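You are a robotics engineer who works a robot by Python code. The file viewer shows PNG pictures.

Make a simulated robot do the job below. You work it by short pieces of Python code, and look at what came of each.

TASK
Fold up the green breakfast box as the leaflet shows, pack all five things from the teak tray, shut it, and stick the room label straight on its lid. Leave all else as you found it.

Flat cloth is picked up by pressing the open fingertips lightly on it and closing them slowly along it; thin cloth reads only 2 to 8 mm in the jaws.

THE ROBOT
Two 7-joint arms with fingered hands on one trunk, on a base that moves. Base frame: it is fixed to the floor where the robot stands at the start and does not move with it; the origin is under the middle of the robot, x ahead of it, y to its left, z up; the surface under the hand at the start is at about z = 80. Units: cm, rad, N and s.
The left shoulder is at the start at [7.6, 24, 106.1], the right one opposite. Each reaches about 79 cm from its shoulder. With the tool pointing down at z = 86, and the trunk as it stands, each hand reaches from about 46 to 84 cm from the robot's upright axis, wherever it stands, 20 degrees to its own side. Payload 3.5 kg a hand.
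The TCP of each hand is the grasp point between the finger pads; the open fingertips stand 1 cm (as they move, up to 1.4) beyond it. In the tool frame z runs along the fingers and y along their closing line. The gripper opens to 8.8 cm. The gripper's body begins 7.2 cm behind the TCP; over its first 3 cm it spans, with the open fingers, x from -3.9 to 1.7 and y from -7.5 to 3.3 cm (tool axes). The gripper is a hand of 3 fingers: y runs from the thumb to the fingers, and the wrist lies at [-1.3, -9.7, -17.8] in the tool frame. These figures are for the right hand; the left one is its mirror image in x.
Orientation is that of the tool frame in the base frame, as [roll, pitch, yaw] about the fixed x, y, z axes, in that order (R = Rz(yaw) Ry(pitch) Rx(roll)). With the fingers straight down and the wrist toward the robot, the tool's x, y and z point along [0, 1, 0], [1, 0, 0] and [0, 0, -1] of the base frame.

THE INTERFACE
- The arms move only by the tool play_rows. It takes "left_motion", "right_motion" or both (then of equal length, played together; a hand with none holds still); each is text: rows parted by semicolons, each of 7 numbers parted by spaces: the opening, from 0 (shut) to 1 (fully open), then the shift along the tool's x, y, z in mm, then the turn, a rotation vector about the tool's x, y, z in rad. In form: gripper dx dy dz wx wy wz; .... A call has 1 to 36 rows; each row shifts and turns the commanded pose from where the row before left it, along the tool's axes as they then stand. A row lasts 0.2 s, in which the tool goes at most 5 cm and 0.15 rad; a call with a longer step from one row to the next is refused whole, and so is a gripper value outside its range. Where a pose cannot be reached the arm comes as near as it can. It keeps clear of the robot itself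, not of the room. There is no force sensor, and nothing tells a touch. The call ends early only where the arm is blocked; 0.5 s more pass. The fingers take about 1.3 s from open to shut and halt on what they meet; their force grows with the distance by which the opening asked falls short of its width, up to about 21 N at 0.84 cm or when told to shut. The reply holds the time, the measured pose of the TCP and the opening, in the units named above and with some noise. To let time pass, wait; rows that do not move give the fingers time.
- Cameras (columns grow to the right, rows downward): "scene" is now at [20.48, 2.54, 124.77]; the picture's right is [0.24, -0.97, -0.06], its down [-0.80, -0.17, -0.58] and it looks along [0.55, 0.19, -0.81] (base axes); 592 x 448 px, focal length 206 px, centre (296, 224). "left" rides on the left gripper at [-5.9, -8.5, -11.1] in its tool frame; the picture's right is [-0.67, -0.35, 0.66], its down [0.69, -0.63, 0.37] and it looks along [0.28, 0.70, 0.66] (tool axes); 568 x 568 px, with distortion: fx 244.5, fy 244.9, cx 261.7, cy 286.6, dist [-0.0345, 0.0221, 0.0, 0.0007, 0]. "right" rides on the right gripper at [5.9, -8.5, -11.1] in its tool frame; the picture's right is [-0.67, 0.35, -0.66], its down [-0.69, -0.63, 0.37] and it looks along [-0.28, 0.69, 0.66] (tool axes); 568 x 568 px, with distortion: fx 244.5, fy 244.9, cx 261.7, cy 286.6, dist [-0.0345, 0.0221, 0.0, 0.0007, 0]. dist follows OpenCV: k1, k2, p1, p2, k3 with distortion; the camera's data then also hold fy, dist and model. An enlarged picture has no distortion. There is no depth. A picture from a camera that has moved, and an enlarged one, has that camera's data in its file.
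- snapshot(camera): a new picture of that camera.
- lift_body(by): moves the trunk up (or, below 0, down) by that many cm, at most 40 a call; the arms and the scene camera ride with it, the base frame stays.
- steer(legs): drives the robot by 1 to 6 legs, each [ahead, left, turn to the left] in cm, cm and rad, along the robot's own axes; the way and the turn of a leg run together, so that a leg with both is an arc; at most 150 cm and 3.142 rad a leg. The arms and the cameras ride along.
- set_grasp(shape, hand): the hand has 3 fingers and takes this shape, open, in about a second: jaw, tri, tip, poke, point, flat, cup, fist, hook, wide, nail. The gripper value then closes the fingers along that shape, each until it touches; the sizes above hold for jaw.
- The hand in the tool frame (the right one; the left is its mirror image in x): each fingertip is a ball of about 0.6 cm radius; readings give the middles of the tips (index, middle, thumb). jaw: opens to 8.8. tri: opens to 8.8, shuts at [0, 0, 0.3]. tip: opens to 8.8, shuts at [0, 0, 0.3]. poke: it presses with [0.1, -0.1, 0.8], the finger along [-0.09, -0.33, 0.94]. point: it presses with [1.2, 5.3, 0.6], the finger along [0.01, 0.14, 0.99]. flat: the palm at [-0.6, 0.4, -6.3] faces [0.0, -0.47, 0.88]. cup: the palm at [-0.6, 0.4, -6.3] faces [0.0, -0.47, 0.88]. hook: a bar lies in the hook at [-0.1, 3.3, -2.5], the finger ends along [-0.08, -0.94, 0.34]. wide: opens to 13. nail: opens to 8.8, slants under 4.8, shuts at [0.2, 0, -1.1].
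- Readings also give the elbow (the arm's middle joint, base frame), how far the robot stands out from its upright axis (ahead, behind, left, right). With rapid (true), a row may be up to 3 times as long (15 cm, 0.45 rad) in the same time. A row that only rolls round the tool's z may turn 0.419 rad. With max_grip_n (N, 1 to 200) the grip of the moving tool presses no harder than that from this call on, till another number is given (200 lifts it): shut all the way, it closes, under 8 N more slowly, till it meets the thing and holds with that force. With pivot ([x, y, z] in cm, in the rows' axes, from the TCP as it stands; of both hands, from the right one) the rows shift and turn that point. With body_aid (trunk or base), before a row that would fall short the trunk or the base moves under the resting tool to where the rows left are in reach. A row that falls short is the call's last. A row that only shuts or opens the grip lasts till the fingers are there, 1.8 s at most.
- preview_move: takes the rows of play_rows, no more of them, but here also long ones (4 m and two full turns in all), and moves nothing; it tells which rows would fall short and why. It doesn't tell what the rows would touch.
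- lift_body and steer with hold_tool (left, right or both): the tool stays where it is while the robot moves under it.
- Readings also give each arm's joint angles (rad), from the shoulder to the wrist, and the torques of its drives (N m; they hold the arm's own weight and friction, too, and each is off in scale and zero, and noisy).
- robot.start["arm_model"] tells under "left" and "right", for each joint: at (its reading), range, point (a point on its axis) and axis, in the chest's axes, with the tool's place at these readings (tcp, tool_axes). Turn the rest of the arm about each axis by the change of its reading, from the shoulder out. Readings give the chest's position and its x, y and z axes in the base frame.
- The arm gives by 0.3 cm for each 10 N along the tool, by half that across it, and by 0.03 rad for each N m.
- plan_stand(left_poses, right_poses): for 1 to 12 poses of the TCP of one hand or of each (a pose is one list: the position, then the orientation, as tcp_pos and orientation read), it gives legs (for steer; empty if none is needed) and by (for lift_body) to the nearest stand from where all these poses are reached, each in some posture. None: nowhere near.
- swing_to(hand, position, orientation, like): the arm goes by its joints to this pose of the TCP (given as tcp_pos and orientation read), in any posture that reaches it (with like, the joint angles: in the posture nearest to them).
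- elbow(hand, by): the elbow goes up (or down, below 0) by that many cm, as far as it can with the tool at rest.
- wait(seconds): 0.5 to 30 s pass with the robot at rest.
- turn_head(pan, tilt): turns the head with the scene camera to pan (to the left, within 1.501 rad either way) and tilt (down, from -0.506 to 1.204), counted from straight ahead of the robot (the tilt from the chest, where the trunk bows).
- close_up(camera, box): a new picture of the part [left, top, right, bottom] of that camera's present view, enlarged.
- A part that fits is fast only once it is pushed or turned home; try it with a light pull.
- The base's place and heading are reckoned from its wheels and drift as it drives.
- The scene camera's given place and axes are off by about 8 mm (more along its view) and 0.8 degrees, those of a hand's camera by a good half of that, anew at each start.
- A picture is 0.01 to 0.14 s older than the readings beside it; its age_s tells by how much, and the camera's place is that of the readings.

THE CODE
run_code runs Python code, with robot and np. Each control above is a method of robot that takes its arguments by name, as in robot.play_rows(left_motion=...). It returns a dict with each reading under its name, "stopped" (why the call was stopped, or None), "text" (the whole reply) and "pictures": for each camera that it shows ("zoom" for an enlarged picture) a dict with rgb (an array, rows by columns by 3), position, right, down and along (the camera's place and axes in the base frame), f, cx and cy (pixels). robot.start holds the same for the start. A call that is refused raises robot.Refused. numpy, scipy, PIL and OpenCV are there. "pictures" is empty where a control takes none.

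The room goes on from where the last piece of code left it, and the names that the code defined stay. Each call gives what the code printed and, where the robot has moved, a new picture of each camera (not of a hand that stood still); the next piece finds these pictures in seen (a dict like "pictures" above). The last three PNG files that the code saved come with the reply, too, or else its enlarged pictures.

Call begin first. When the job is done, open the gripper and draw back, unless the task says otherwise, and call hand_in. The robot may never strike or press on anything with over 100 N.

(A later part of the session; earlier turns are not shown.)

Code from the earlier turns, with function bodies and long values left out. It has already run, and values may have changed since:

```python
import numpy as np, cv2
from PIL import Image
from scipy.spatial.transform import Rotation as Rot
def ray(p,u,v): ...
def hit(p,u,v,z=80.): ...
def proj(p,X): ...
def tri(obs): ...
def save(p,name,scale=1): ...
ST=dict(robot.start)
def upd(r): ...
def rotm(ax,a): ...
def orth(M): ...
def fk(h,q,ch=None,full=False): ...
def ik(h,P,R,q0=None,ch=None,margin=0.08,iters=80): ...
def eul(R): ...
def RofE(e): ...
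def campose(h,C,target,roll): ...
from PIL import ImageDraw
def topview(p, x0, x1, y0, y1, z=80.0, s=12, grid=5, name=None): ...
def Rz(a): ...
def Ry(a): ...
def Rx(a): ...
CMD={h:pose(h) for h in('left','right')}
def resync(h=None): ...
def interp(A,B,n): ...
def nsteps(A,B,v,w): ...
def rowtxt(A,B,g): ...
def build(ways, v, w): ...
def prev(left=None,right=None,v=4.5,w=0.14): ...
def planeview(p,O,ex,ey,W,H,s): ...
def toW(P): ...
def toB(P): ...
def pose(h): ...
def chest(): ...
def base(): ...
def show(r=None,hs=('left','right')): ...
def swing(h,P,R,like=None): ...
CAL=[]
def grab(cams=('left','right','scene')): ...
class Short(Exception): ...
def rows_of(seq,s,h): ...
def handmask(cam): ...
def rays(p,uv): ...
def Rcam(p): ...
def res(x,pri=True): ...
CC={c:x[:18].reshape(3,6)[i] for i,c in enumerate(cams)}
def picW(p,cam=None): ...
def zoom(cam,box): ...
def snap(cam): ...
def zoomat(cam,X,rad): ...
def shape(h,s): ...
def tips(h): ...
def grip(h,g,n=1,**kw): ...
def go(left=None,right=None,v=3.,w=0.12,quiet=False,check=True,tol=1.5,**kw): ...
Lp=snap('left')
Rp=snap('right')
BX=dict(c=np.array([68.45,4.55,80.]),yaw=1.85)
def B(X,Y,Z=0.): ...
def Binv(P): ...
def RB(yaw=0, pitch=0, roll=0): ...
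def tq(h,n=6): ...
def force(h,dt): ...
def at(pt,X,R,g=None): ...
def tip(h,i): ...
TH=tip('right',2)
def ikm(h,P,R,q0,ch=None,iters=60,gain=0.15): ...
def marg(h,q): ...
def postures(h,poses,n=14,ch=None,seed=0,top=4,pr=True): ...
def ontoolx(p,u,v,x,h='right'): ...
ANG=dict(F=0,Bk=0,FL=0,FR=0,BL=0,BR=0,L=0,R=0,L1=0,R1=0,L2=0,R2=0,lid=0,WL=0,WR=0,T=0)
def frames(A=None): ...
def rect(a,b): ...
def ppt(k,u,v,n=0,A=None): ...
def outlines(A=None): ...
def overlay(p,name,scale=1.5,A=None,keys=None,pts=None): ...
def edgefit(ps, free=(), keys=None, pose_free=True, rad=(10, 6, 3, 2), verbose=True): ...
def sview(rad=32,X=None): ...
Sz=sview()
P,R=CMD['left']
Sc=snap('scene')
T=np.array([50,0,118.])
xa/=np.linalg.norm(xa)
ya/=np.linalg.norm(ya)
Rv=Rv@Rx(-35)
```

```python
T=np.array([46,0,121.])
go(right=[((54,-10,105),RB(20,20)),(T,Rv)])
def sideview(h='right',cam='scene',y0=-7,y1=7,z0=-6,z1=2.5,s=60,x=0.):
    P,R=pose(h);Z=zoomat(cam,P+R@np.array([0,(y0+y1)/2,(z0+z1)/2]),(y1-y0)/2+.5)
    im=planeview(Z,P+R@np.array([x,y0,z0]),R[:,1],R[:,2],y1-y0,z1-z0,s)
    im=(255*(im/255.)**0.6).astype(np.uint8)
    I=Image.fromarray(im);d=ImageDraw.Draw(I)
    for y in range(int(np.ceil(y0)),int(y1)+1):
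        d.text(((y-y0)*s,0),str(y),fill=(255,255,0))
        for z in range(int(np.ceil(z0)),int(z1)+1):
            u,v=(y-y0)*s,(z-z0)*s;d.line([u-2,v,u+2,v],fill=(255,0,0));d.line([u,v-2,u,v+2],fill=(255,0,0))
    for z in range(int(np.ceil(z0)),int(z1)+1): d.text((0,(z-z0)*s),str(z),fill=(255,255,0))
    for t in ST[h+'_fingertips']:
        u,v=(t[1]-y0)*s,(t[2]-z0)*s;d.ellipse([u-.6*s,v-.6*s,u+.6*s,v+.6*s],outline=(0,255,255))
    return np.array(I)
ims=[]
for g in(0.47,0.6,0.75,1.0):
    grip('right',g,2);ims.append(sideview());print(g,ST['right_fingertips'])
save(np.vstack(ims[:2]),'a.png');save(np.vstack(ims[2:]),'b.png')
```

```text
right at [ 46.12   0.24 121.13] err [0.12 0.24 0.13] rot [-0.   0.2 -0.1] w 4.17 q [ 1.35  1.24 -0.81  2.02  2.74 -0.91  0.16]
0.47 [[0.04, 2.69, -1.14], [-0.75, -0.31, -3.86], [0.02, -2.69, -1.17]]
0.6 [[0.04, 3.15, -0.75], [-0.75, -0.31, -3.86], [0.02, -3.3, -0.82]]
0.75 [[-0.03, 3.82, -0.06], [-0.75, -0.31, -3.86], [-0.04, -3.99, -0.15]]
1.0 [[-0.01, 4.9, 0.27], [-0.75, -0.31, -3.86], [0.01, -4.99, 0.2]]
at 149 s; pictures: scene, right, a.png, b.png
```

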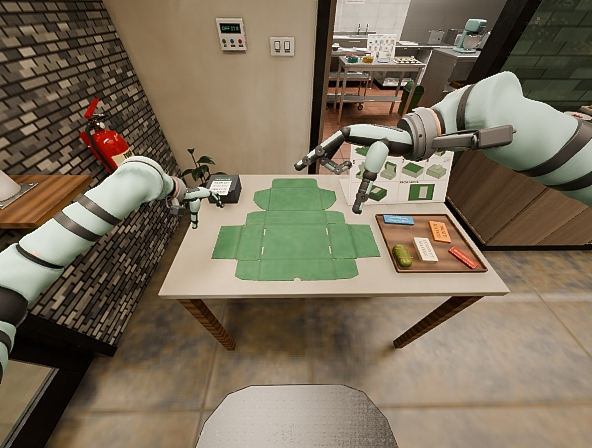

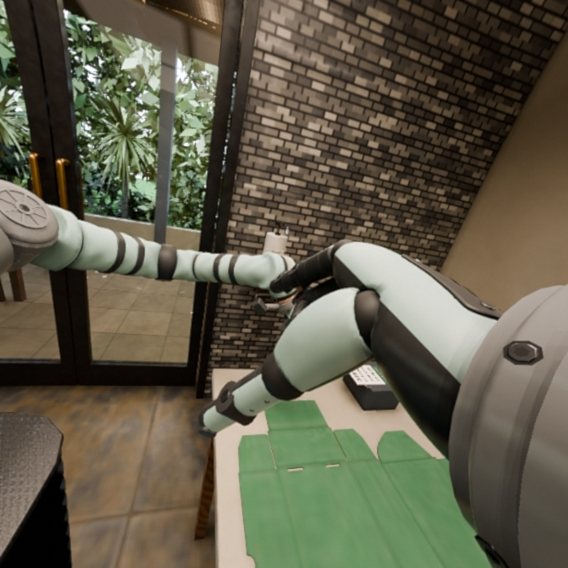

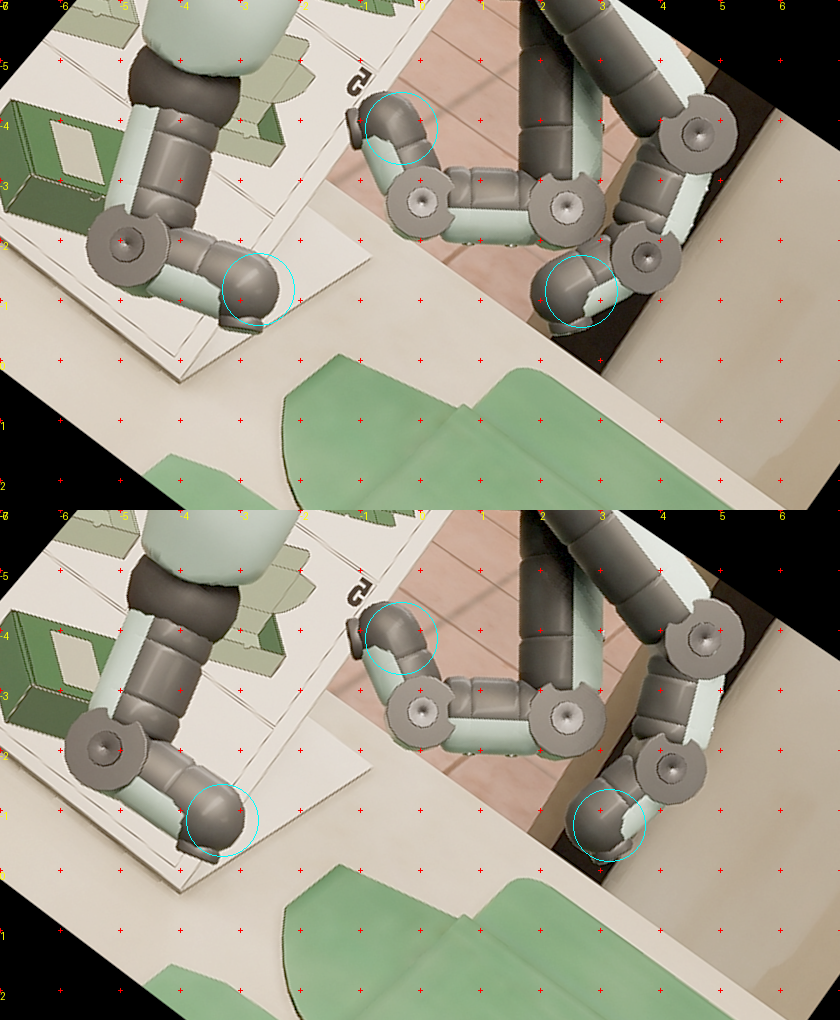

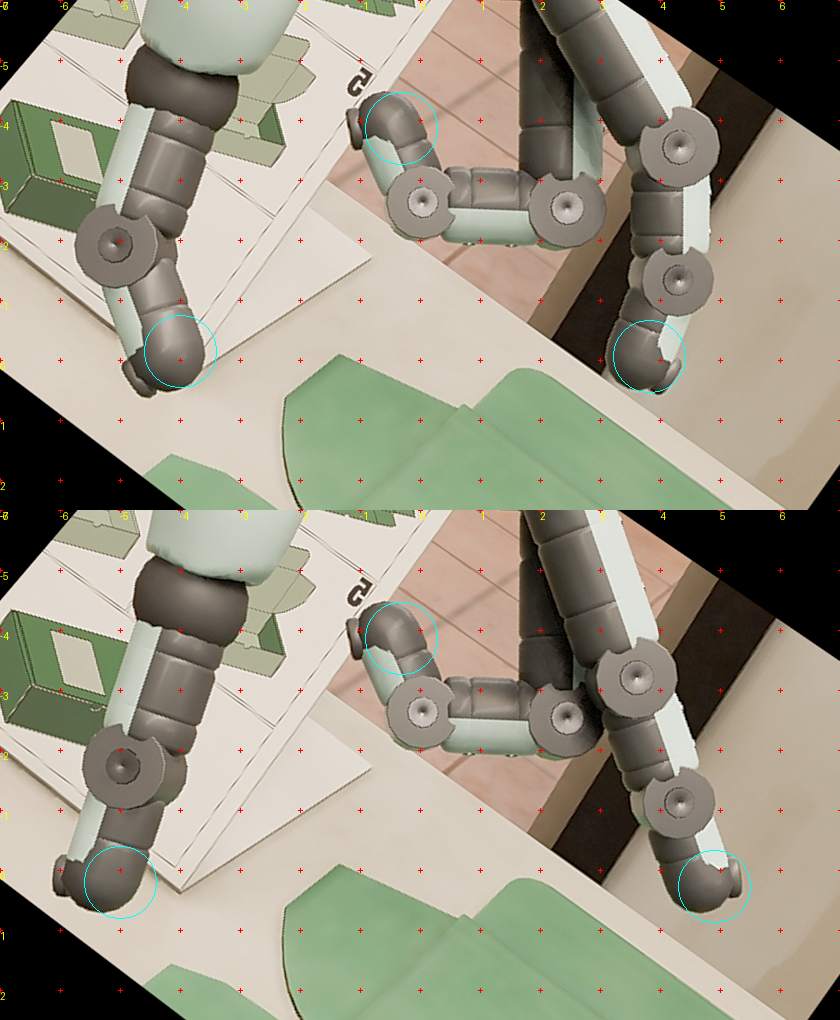

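```python
go(right=[((54,-18,105),RB(10,10))])
shape('right','jaw');grip('right',0);grip('left',0)
TR=tip('right',2);TL=tip('left',2);print(ST['right_fingertips'],ST['left_fingertips'])
Sz=sview();edgefit([Sz],rad=(6,3,2))
Rl=RB(0,12)
def both(X,z,Y=24.3): return dict(left=[at(TL,B(X,Y,z),Rl)],right=[at(TR,B(X,-Y,z),Rl)])
go(**both(9,6));go(**both(9,1.4))
for z in(1.1,0.9,0.75,0.6,0.45):
    go(**both(9,z),quiet=True);print(z,Binv(tips('left'))[2],Binv(tips('right'))[2])
```

```text
right at [ 54.01 -17.92 105.01] err [0.01 0.08 0.01] rot [0.3 0.2 0.2] w 8.79 q [ 1.3   1.59 -1.12  2.42  1.27 -1.21  1.56]
right jaw [[0.48, 4.88, 0.19], [-0.91, 4.56, 0.43], [0.01, -4.99, 0.2]] 8.5
[[0.49, -0.07, 0.27], [-1.03, 0.01, 0.31], [-0.27, 0.14, 0.04]] [[-0.56, 0.3, 0.46], [0.9, 0.21, 0.32], [0.03, -0.54, 0.27]]
fit c [68.48  4.5  80.  ] yaw 2.30 {} n [512] med 0.71
left at [77.52 29.12 86.51] err [ 0.55 -0.01  0.13] rot [-0.2  0.3 -0.4] w 0.0 q [ 0.93  0.59 -0.61  1.14  0.72 -1.01  0.89]
right at [ 78.5  -19.07  85.85] err [ 0.21  0.08 -0.16] rot [ 0.  -0.1  0.2] w 0.01 q [ 1.17  0.82 -1.24  1.16  0.85 -0.75  1.22]
left at [77.16 29.14 81.94] err [0.19 0.01 0.16] rot [-0.2  0.3 -0.5] w 0.0 q [ 0.9   0.54 -0.64  1.01  0.64 -0.86  0.85]
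right at [ 78.42 -19.01  81.24] err [ 0.13  0.14 -0.17] rot [ 0.  -0.1  0.2] w 0.01 q [ 1.12  0.74 -1.28  1.03  0.76 -0.63  1.23]
1.1 [ 9.86 24.23  1.55] [  9.25 -24.24   0.96]
0.9 [ 9.7  24.28  1.5 ] [  9.19 -24.19   0.81]
0.75 [ 9.69 24.31  1.18] [  9.17 -24.18   0.79]
0.6 [ 9.77 24.37  1.05] [  9.22 -24.2    0.77]
0.45 [ 9.7  24.26  0.85] [  9.21 -24.19   0.77]
at 168 s; pictures: scene, right, left, 248_zoom.png
```

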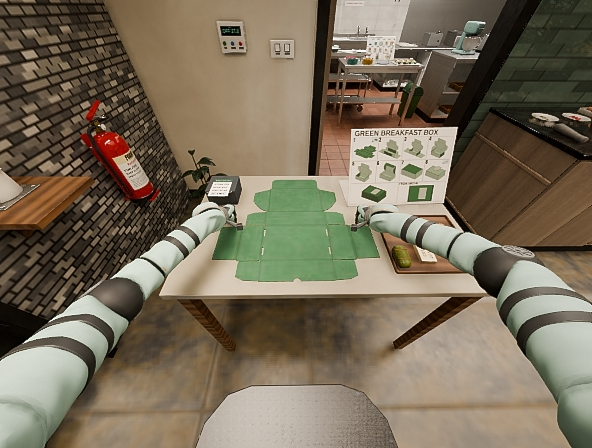

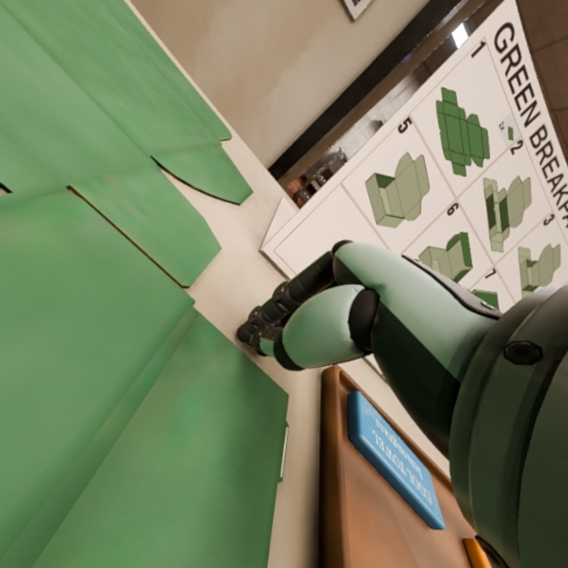

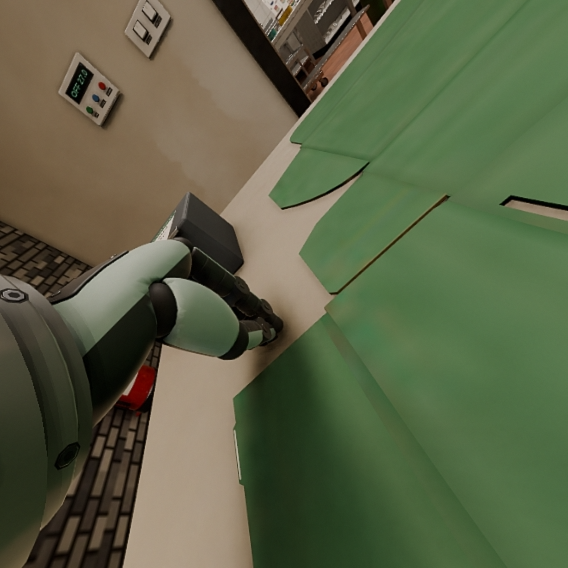

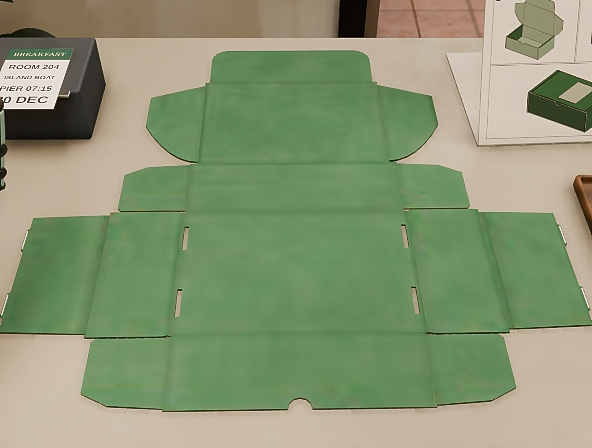

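```python
def rel(h,d): return [(CMD[h][0]+Rz(BX['yaw'])@np.array(d,float),CMD[h][1])]
go(left=rel('left',[-0.45,0,-0.3]),right=rel('right',[0,0,0.1]))
print(Binv(tips('left')),Binv(tips('right')))
go(left=rel('left',[-4,0,0]),right=rel('right',[-4,0,0]),v=0.8)
print(Binv(tips('left')),Binv(tips('right')))
Sz=sview();save(Sz,'a.png',2)
```

```text
left at [76.84 28.89 80.88] err [ 0.32 -0.23  0.35] rot [-0.1 -0.1 -0.1] w 0.0 q [ 0.89  0.52 -0.64  1.    0.59 -0.84  0.87]
right at [ 78.49 -19.04  80.78] err [0.2  0.11 0.22] rot [ 0.  -0.2  0.1] w 0.01 q [ 1.11  0.72 -1.27  1.    0.74 -0.62  1.22]
[[ 9.46 23.56  0.64]
 [ 9.38 24.77  0.67]
 [ 9.33 24.16  0.8 ]] [[  9.05 -23.44   0.5 ]
 [  9.07 -25.01   0.54]
 [  9.2  -24.2    0.77]]
left at [72.87 28.73 80.94] err [ 0.35 -0.22  0.41] rot [-0.1 -0.1  0. ] w 0.0 q [ 0.75  0.58 -0.6   1.26  0.56 -0.98  0.98]
right at [ 74.26 -19.18  80.98] err [-0.03  0.13  0.42] rot [ 0.1 -0.5  0.2] w 0.01 q [ 1.02  0.83 -1.2   1.28  0.63 -0.76  1.38]
[[ 5.49 23.56  0.7 ]
 [ 5.44 24.72  0.77]
 [ 5.36 24.16  0.86]] [[  4.81 -23.41   0.7 ]
 [  4.88 -24.89   0.71]
 [  4.85 -24.08   0.84]]
at 170 s; pictures: scene, right, left, a.png
```

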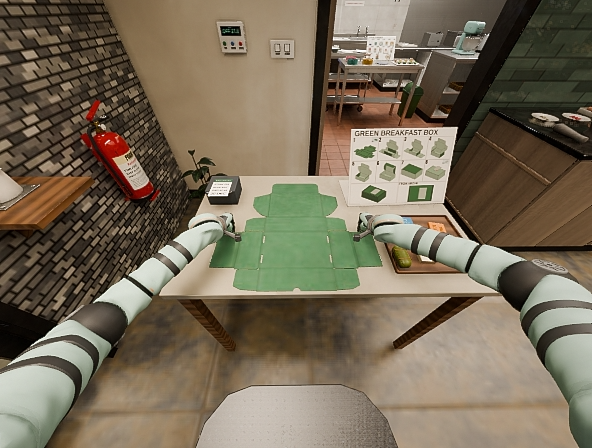

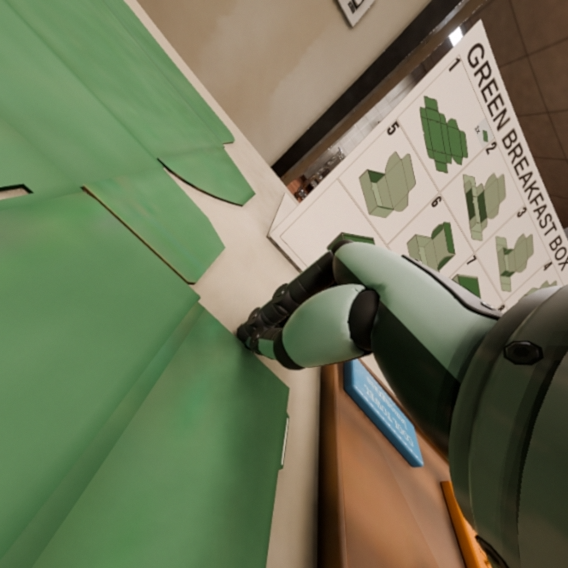

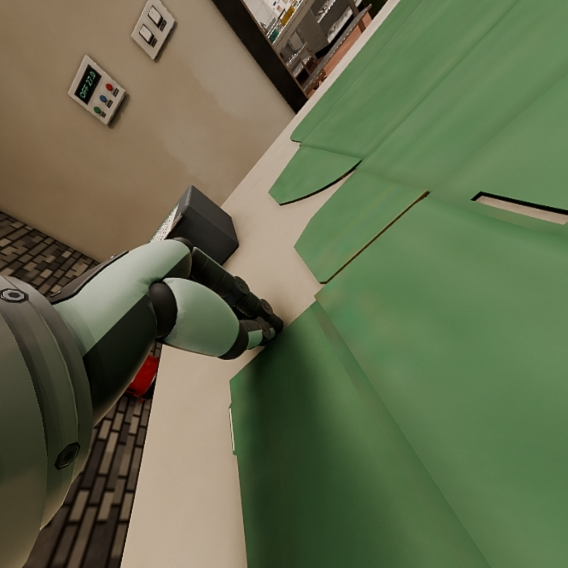

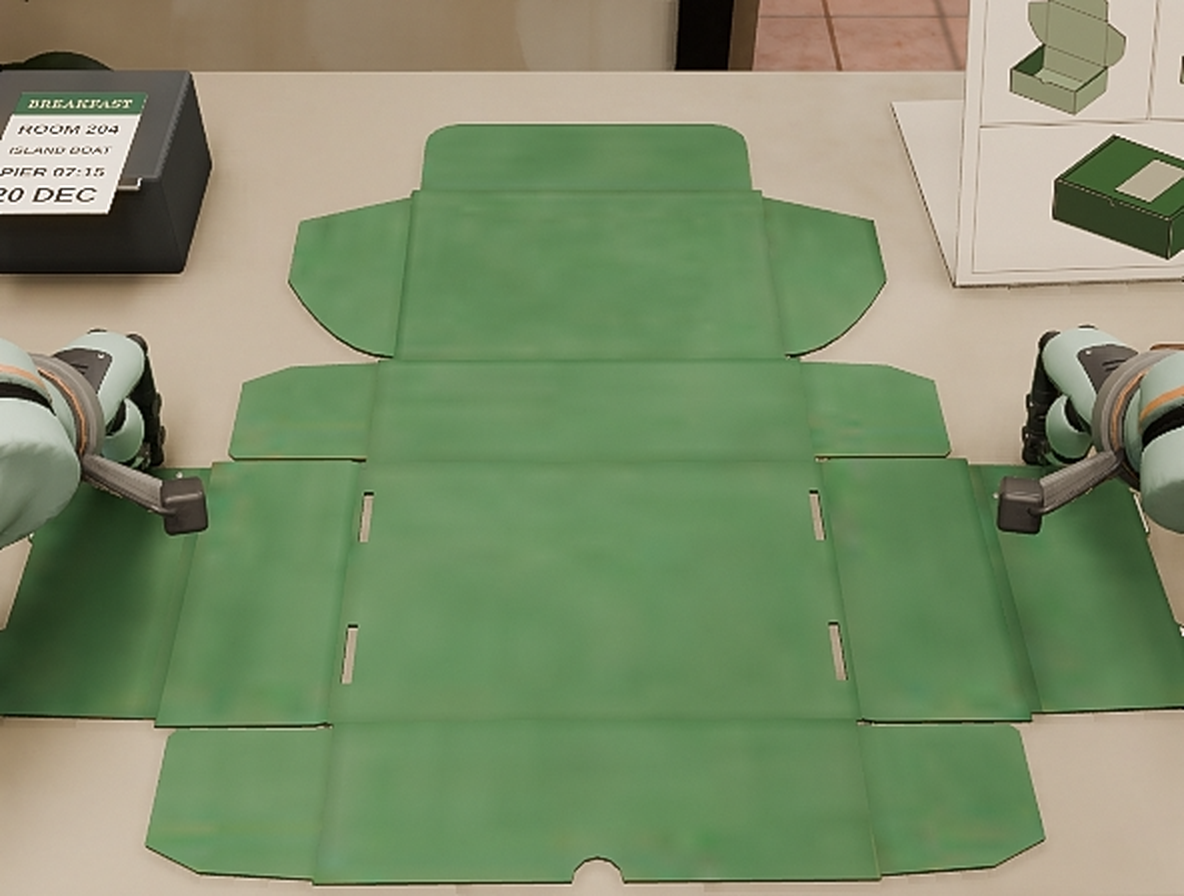

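```python
BX['c']+=Rz(2)@np.array([-2.7,0,0]);edgefit([Sz],rad=(10,6,3,2))
print(Binv(tips('left')),Binv(tips('right')))
go(right=rel('right',[0,0,1]));go(right=rel('right',[1.5,0,0]));go(right=rel('right',[0,0,-1.1]));go(right=rel('right',[-0.9,0,0]),v=0.5)
print(Binv(tips('right')))
go(left=rel('left',[-4,0,0]),right=rel('right',[-4,0,0]),v=0.5)
print(Binv(tips('left')),Binv(tips('right')))
BX['c']+=Rz(2)@np.array([-3.8,0,0]);Sz=sview();edgefit([Sz],rad=(16,10,6,3,2));overlay(Sz,'a.png',2)
```

```text
fit c [65.27  4.42 80.  ] yaw 1.84 {} n [496] med 0.72
[[ 8.51 23.58  0.7 ]
 [ 8.45 24.74  0.77]
 [ 8.37 24.18  0.86]] [[  8.21 -23.39   0.7 ]
 [  8.29 -24.87   0.71]
 [  8.25 -24.06   0.84]]
right at [ 74.37 -19.24  81.5 ] err [ 0.08  0.07 -0.06] rot [ 0.1 -0.1  0.2] w 0.01 q [ 1.02  0.85 -1.2   1.3   0.65 -0.78  1.38]
right at [ 75.69 -19.3   81.68] err [-0.1  -0.03  0.12] rot [ 0.1 -0.1  0.2] w 0.01 q [ 1.05  0.82 -1.22  1.22  0.69 -0.74  1.32]
right at [ 75.77 -19.03  80.94] err [-0.02  0.24  0.48] rot [ 0.1 -0.3  0.1] w 0.01 q [ 1.04  0.79 -1.21  1.18  0.67 -0.71  1.31]
right at [ 75.02 -19.24  80.83] err [0.13 0.05 0.37] rot [ 0.  -0.4 -0. ] w 0.01 q [ 1.04  0.82 -1.23  1.23  0.64 -0.73  1.37]
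[[  8.66 -23.58   0.68]
 [  9.21 -25.01   0.66]
 [  9.36 -24.27   1.01]]
left at [68.95 28.53 80.99] err [ 0.42 -0.3   0.46] rot [-0.1 -0.2 -0.1] w 0.0 q [ 0.63  0.62 -0.57  1.47  0.53 -1.08  1.05]
right at [ 71.02 -19.32  80.93] err [0.12 0.1  0.47] rot [-0.1 -0.6  0.1] w 0.01 q [ 0.95  0.91 -1.18  1.46  0.57 -0.85  1.48]
[[ 4.52 23.52  0.67]
 [ 4.57 24.67  0.78]
 [ 4.44 24.11  0.91]] [[  4.63 -23.36   0.8 ]
 [  5.33 -24.83   0.58]
 [  5.43 -24.05   1.11]]
fit c [61.75  4.32 80.  ] yaw 2.66 {} n [493] med 0.73
at 176 s; pictures: scene, right, left, a.png
```

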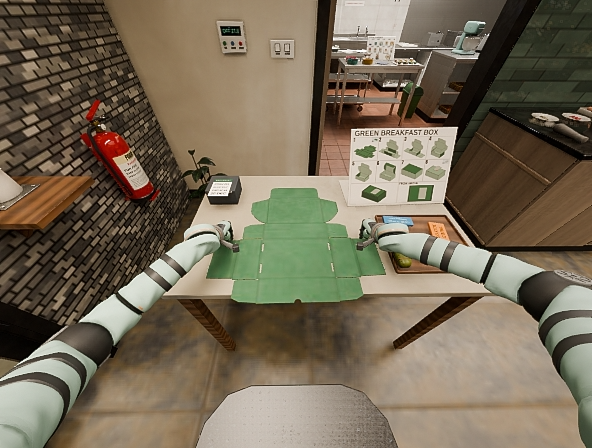

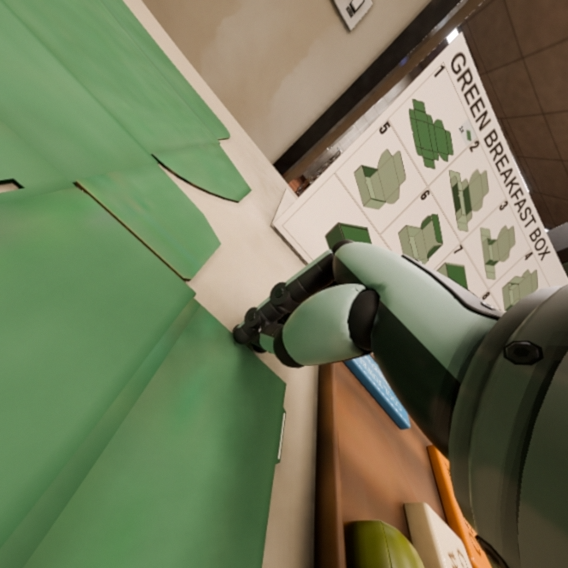

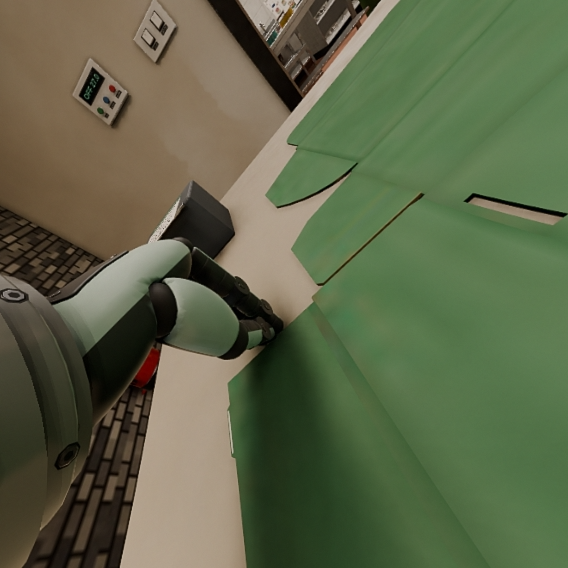

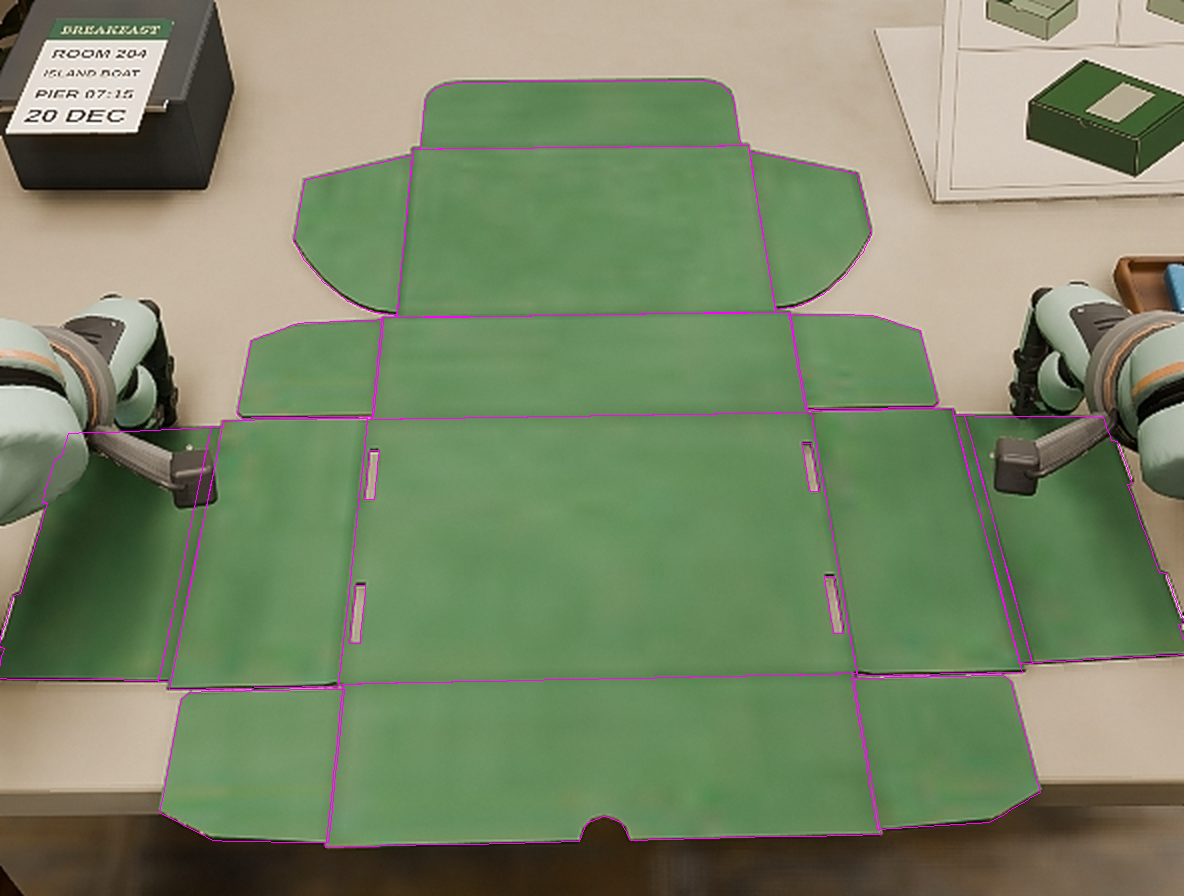

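```python
go(left=rel('left',[0.5,0,7]),right=rel('right',[0.5,0,7]),quiet=True)
resync();shape('right','nail');grip('right',0.47,2);grip('left',1,2);TH=tip('right',2);print(TH)
def fine(h):
    T=CMD[h];resync(h);go(**{h:[T]},quiet=True)
def press(h,X,Y,R,z=0.65):
    go(**{h:[(B(X,Y,7),R),(B(X,Y,2.2),R)]},quiet=True);fine(h)
    go(**{h:[(B(X,Y,z),R)]},v=0.8)
press('left',2.5,5,RB(-50))
Rn=RB(10,30)
go(right=[at(TH,B(-14,-12,8),Rn),at(TH,B(-18,-5,4),Rn),at(TH,B(-17.5,-5,-0.9),Rn)]);fine('right')
go(right=[at(TH,B(-14.9,-5,-0.9),Rn)],v=1);print(Binv(tips('right')))
save(zoomat('right',tips('right')[2],4),'a.png',1.3)
```

```text
right nail [[0.02, 4.32, 0.32], [-0.85, -0.45, -3.81], [-0.11, -4.4, 0.26]] 7.99
[-0.05 -2.76 -1.18]
left at [64.18  9.2  81.17] err [ 0.17 -0.23  0.52] rot [-0.3 -0.7  0.2] w 8.23 q [ 0.89  0.46 -0.81  1.35  1.19 -1.11  0.25]
right at [47.68 -0.92 79.7 ] err [ 0.28 -0.14  0.24] rot [-0.   0.2  0. ] w 4.18 q [ 0.54  0.64 -1.35  2.06 -0.18 -1.55  1.98]
right at [49.95 -0.68 79.3 ] err [-0.04 -0.02 -0.16] rot [-0.   0.2  0. ] w 4.18 q [ 0.58  0.63 -1.34  2.01 -0.15 -1.5   1.98]
[[-10.18  -4.18   1.54]
 [-14.12  -5.68   2.38]
 [-14.94  -5.02  -1.05]]
at 196 s; pictures: scene, right, left, a.png
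```

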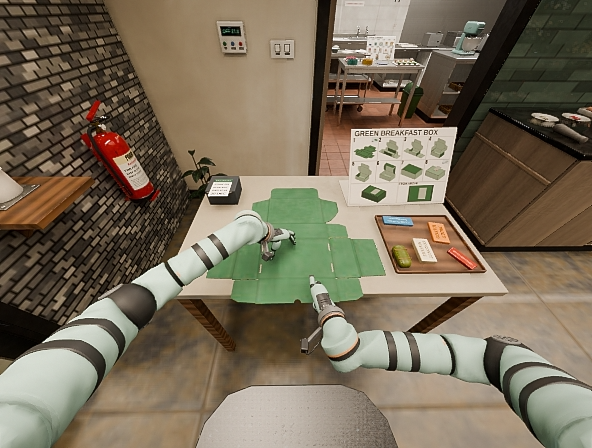

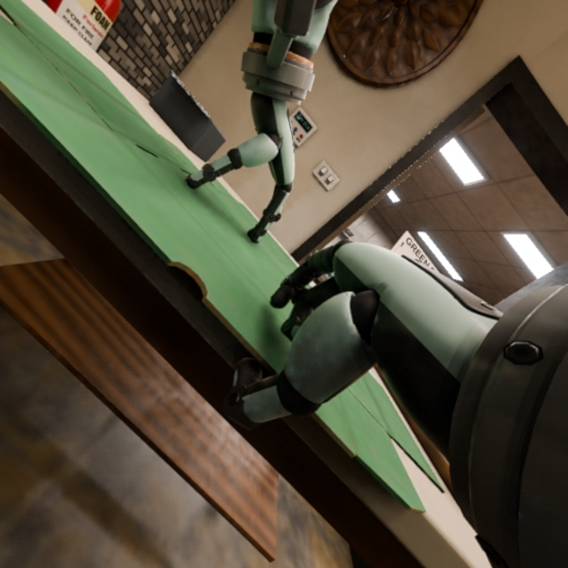

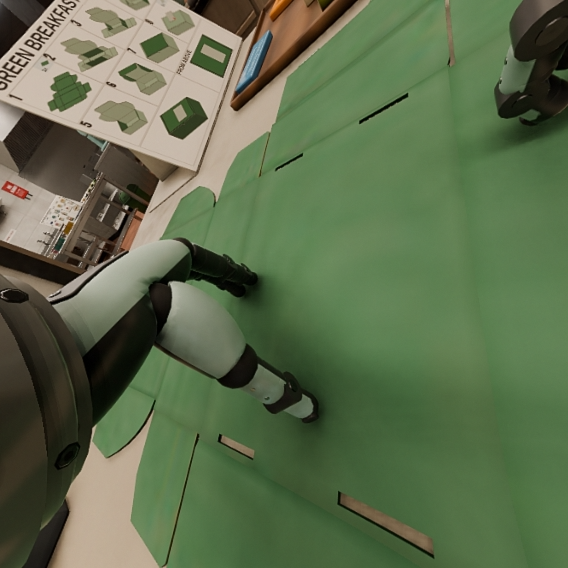

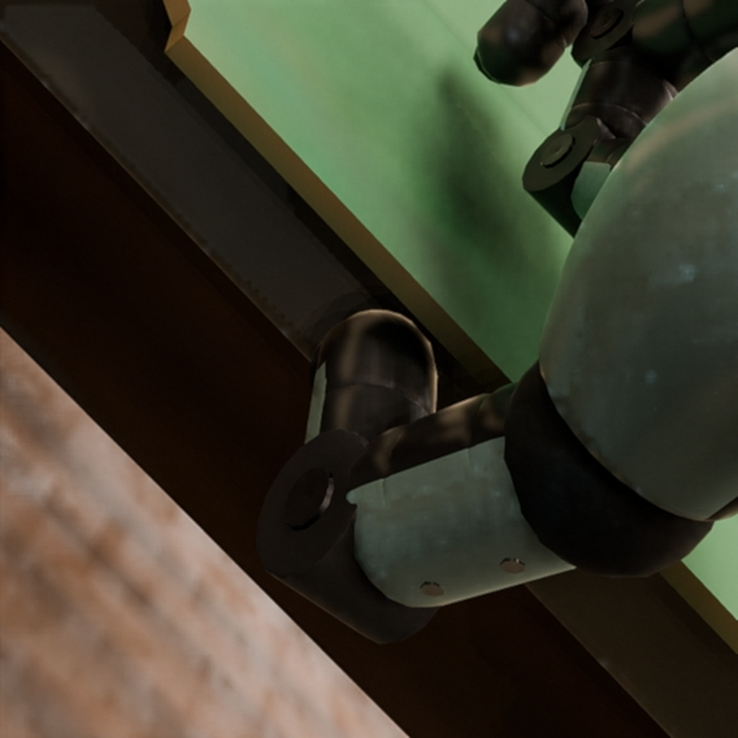

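```python
def arc(k,r,v,angs,pt,R,off=-0.75,A=None):
    return [at(pt,ppt(k,r,v,off,{**(A or {}),k:a}),R(a) if callable(R) else R) for a in angs]
t0=np.array(ST['right_joint torques'])
go(right=arc('F',6.7,5,range(0,61,10),TH,Rn),v=1.3)
print(force('right',np.array(ST['right_joint torques'])-t0))
ANG['F']=60;Sz=sview(26,B(0,0,0));Lp=snap('left');edgefit([Sz,Lp],free=('F',));overlay(Sz,'a.png',1.5)
go(right=arc('F',6.7,5,range(50,9,-10),TH,Rn),v=2)
Sz=sview(26,B(0,0,0));Lp=snap('left');save(Sz,'b.png',1.5)
```

```text
right at [52.79 -0.6  85.77] err [-0.15 -0.07 -0.17] rot [-0.   0.1  0.2] w 4.19 q [ 0.66  0.66 -1.21  2.13  0.06 -1.57  1.86]
[7.91 3.5  2.67]
fit c [61.88  4.26 80.  ] yaw 3.10 {'F': np.float64(51.2)} n [241, 210] med 0.72
right at [50.15 -0.72 80.91] err [-0.24  0.11 -0.02] rot [ 0.   0.2 -0. ] w 4.13 q [ 0.59  0.64 -1.31  2.06 -0.11 -1.53  1.95]
at 202 s; pictures: scene, right, a.png, b.png
```

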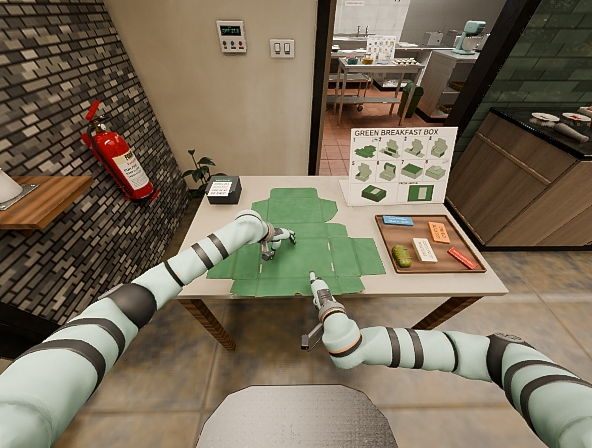

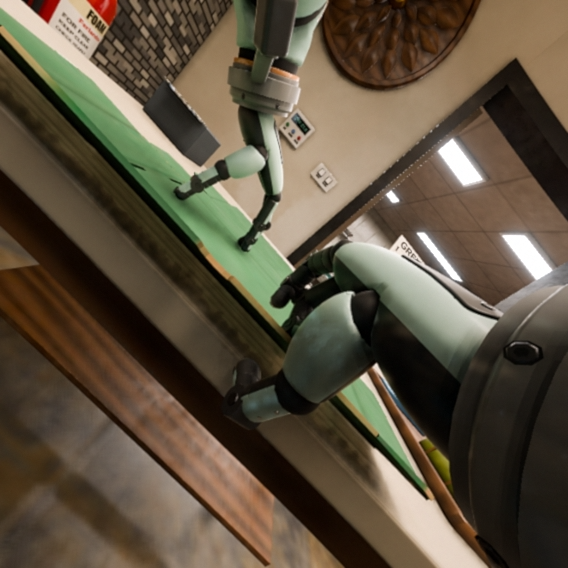

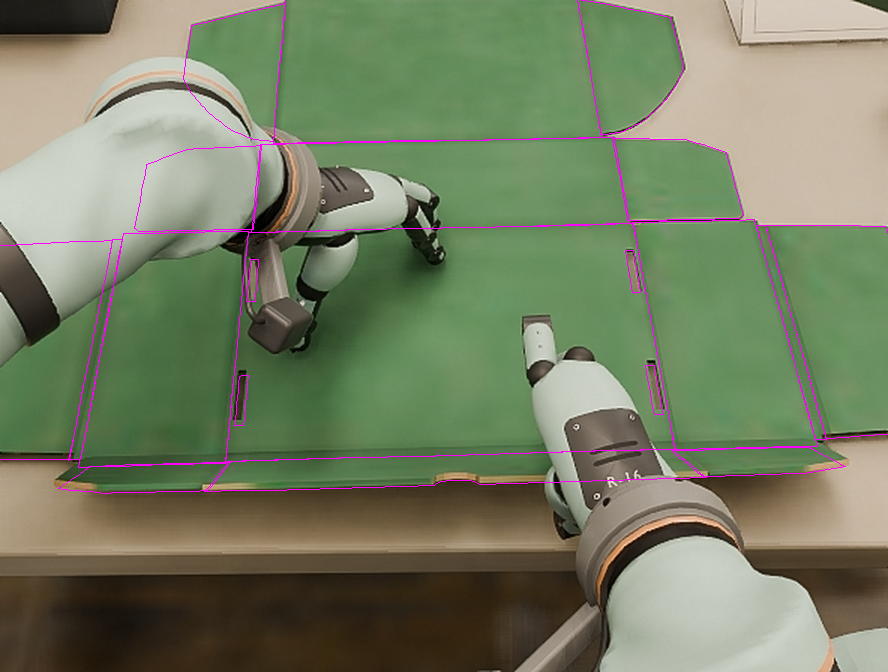

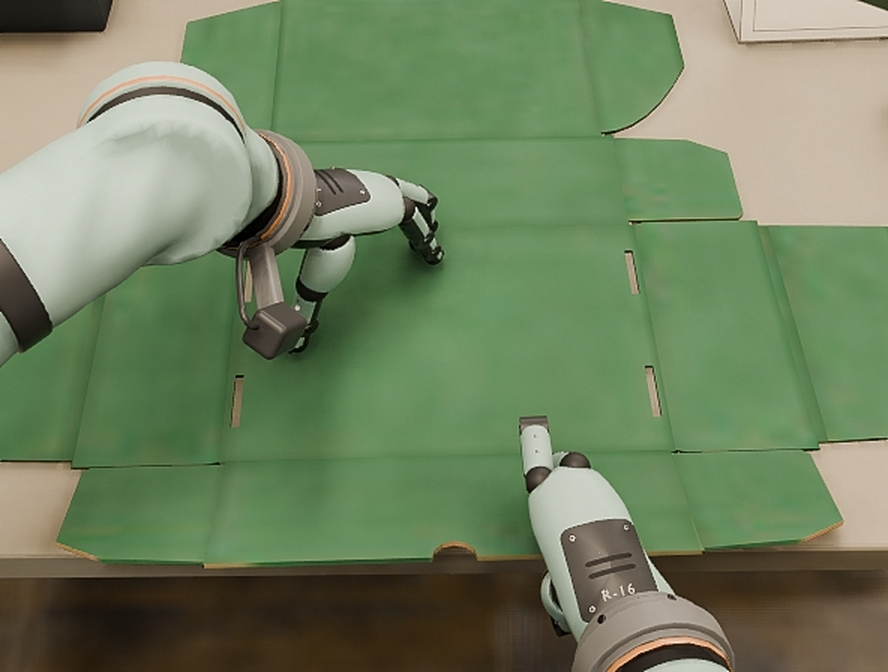

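```python
ANG['F']=27;edgefit([Sz,Lp],free=('F',))
go(right=[at(TH,B(-14.5,-5,3),Rn)],quiet=True)
P,R=CMD['left'];go(left=[(P+[0,0,1.5],R)],quiet=True);grip('left',1,3)
press('left',1.5,4.5,RB(-55,2),z=0.45);print(Binv(tips('left')))
go(right=arc('F',6.7,5,range(40,121,10),TH,Rn),v=1.3)
ANG['F']=118;Sz=sview(26,B(0,0,0));overlay(Sz,'a.png',1.5)
overlay(snap('left'),'c.png',1.5)
go(right=arc('F',6.7,5,(105,90),TH,Rn)+[at(TH,B(-15,-5,7),Rn)],v=1.5)
ANG['F']=90;Sz=sview(26,B(0,0,0));overlay(Sz,'b.png',1.5)
```

```text
fit c [61.94  4.22 80.  ] yaw 3.00 {'F': np.float64(21.9)} n [285, 211] med 0.69
left at [63.3   8.73 81.1 ] err [ 0.1  -0.07  0.65] rot [-0.1 -0.1 -0.1] w 8.22 q [ 0.87  0.46 -0.81  1.36  1.25 -1.08  0.13]
[[ 4.09  0.1   0.99]
 [ 5.25  0.88  0.98]
 [-1.26  8.71  0.8 ]]
right at [59.73 -0.22 86.77] err [-0.13  0.12  0.08] rot [ 0.   0.2 -0. ] w 4.2 q [ 0.81  0.66 -1.17  1.95  0.14 -1.4   1.82]
right at [50.04 -0.79 87.17] err [-0.08  0.06 -0.19] rot [-0.   0.1 -0.1] w 4.19 q [ 0.62  0.67 -1.21  2.24  0.07 -1.67  1.86]
at 212 s; pictures: scene, right, left, a.png, c.png, b.png
```

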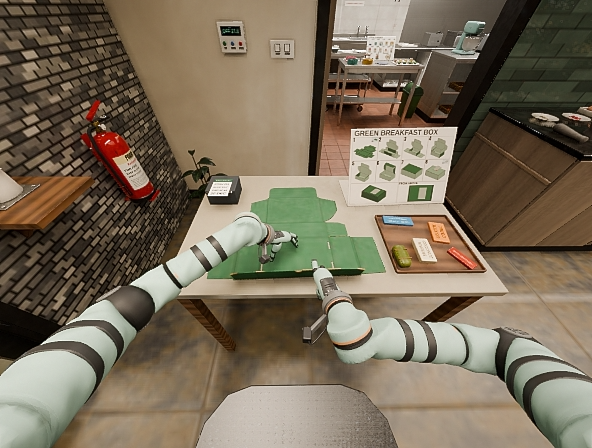

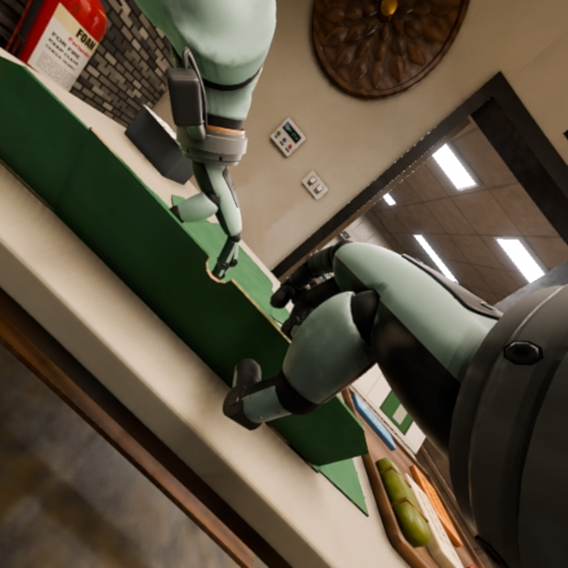

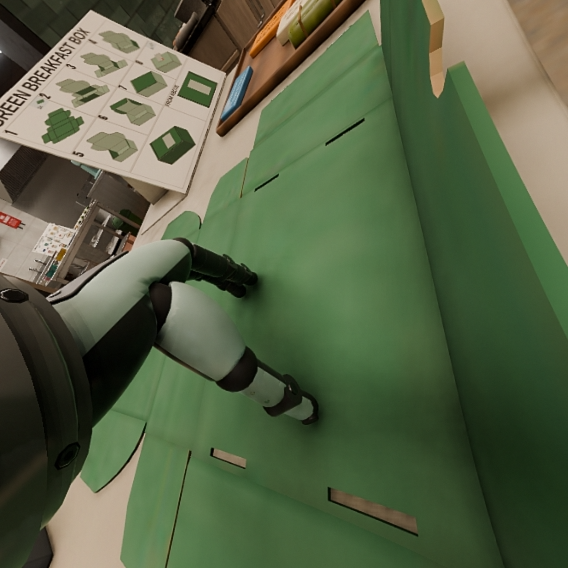

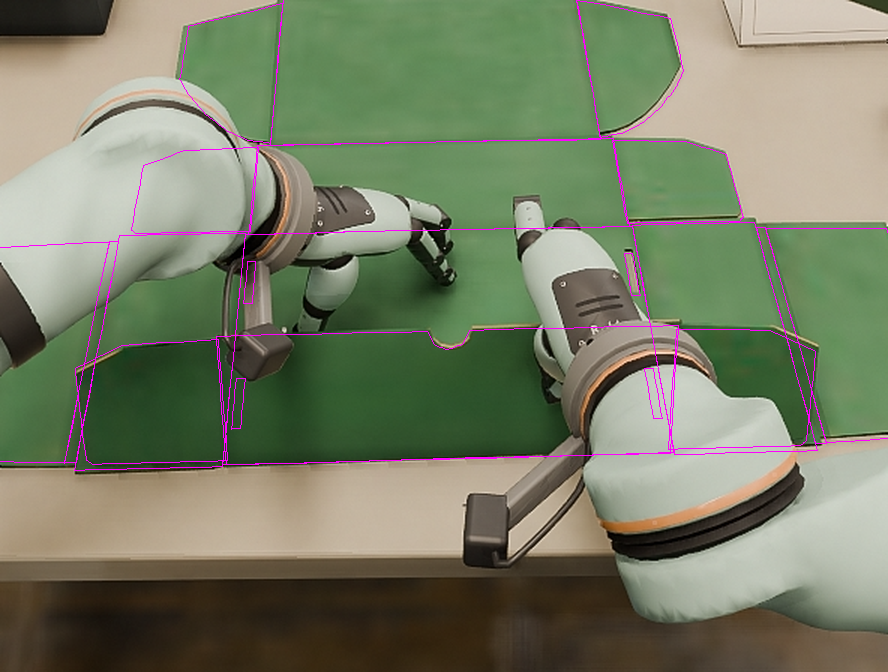

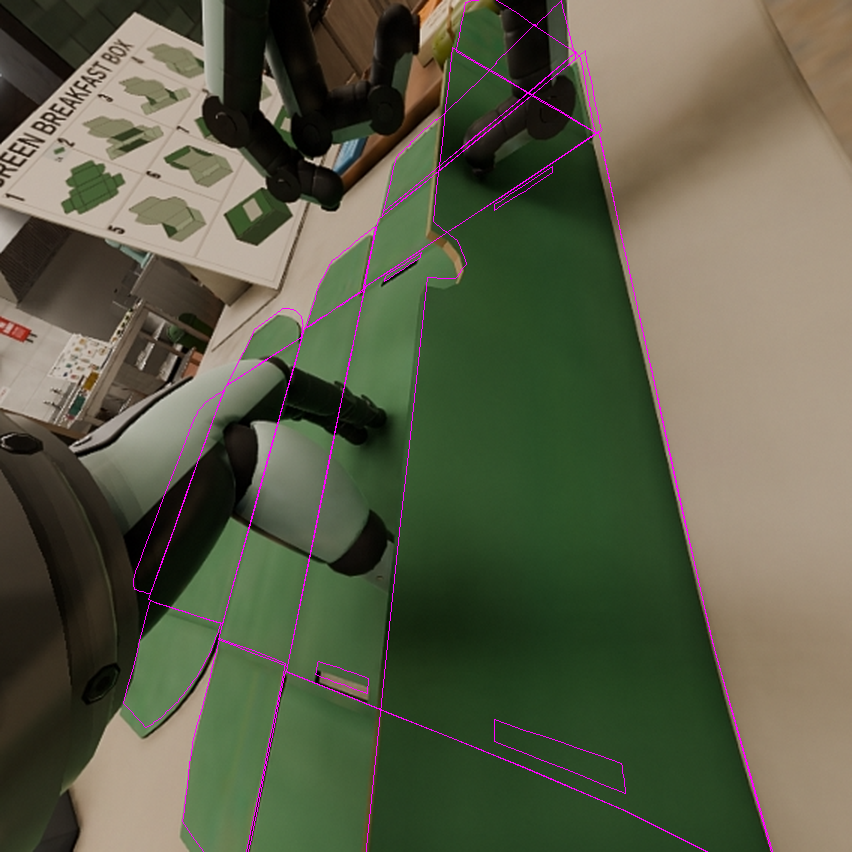

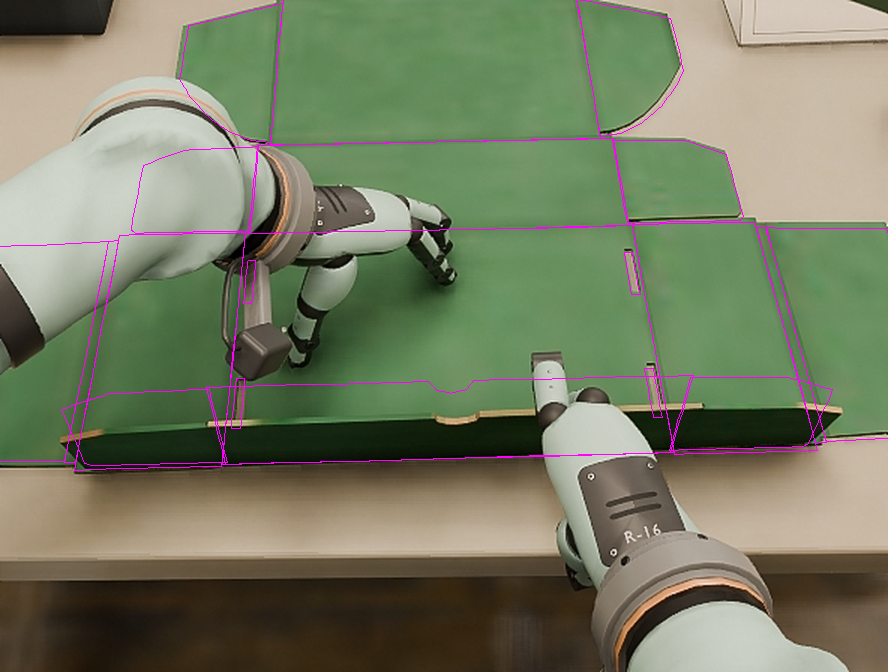

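```python
ANG['F']=76;edgefit([Sz],free=('F',),rad=(6,3,2))
def lift(h,dz=1.5,**kw):
    P,R=CMD[h];go(**{h:[(P+[0,0,dz],R)]},quiet=True,**kw)
lift('left',1.5);go(left=[(B(3.5,4.5,2),RB(-55,2))],quiet=True);fine('left');go(left=[(B(3.5,4.5,0.45),RB(-55,2))],v=.8)
def overfold(h,k,r,v,a0,a1,pt,R,off=-0.75,back=None,A=None):
    angs=list(np.arange(a0,a1,10))+[a1]
    go(**{h:arc(k,r,v,angs,pt,R,off,A)},v=1.3,quiet=True)
    if back is not None:
        go(**{h:arc(k,r,v,list(np.arange(a1,back,-12))+[back],pt,R,off,A)},v=2,quiet=True)
overfold('right','F',6.7,5,70,134,TH,Rn,back=75)
go(right=[at(TH,B(-14,-5,7.5),Rn)],quiet=True)
ANG['F']=87;Sz=sview(26,B(0,0,0));edgefit([Sz],free=('F',));overlay(Sz,'b.png',1.5)
upd(robot.wait(seconds=8));Sz=sview(26,B(0,0,0));edgefit([Sz],free=('F',))
```

```text
fit c [62.01  4.16 80.  ] yaw 3.84 {'F': np.float64(75.1)} n [393] med 0.52
left at [65.25  8.97 80.95] err [0.05 0.09 0.5 ] rot [ 0.  -0.5 -0.2] w 8.6 q [ 0.91  0.44 -0.8   1.26  1.27 -1.06  0.07]
fit c [62.16  4.06 80.  ] yaw 4.42 {'F': np.float64(86.7)} n [387] med 0.60
fit c [62.17  4.09 80.  ] yaw 4.42 {'F': np.float64(86.6)} n [392] med 0.72
at 228 s; pictures: scene, right, left, b.png
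```

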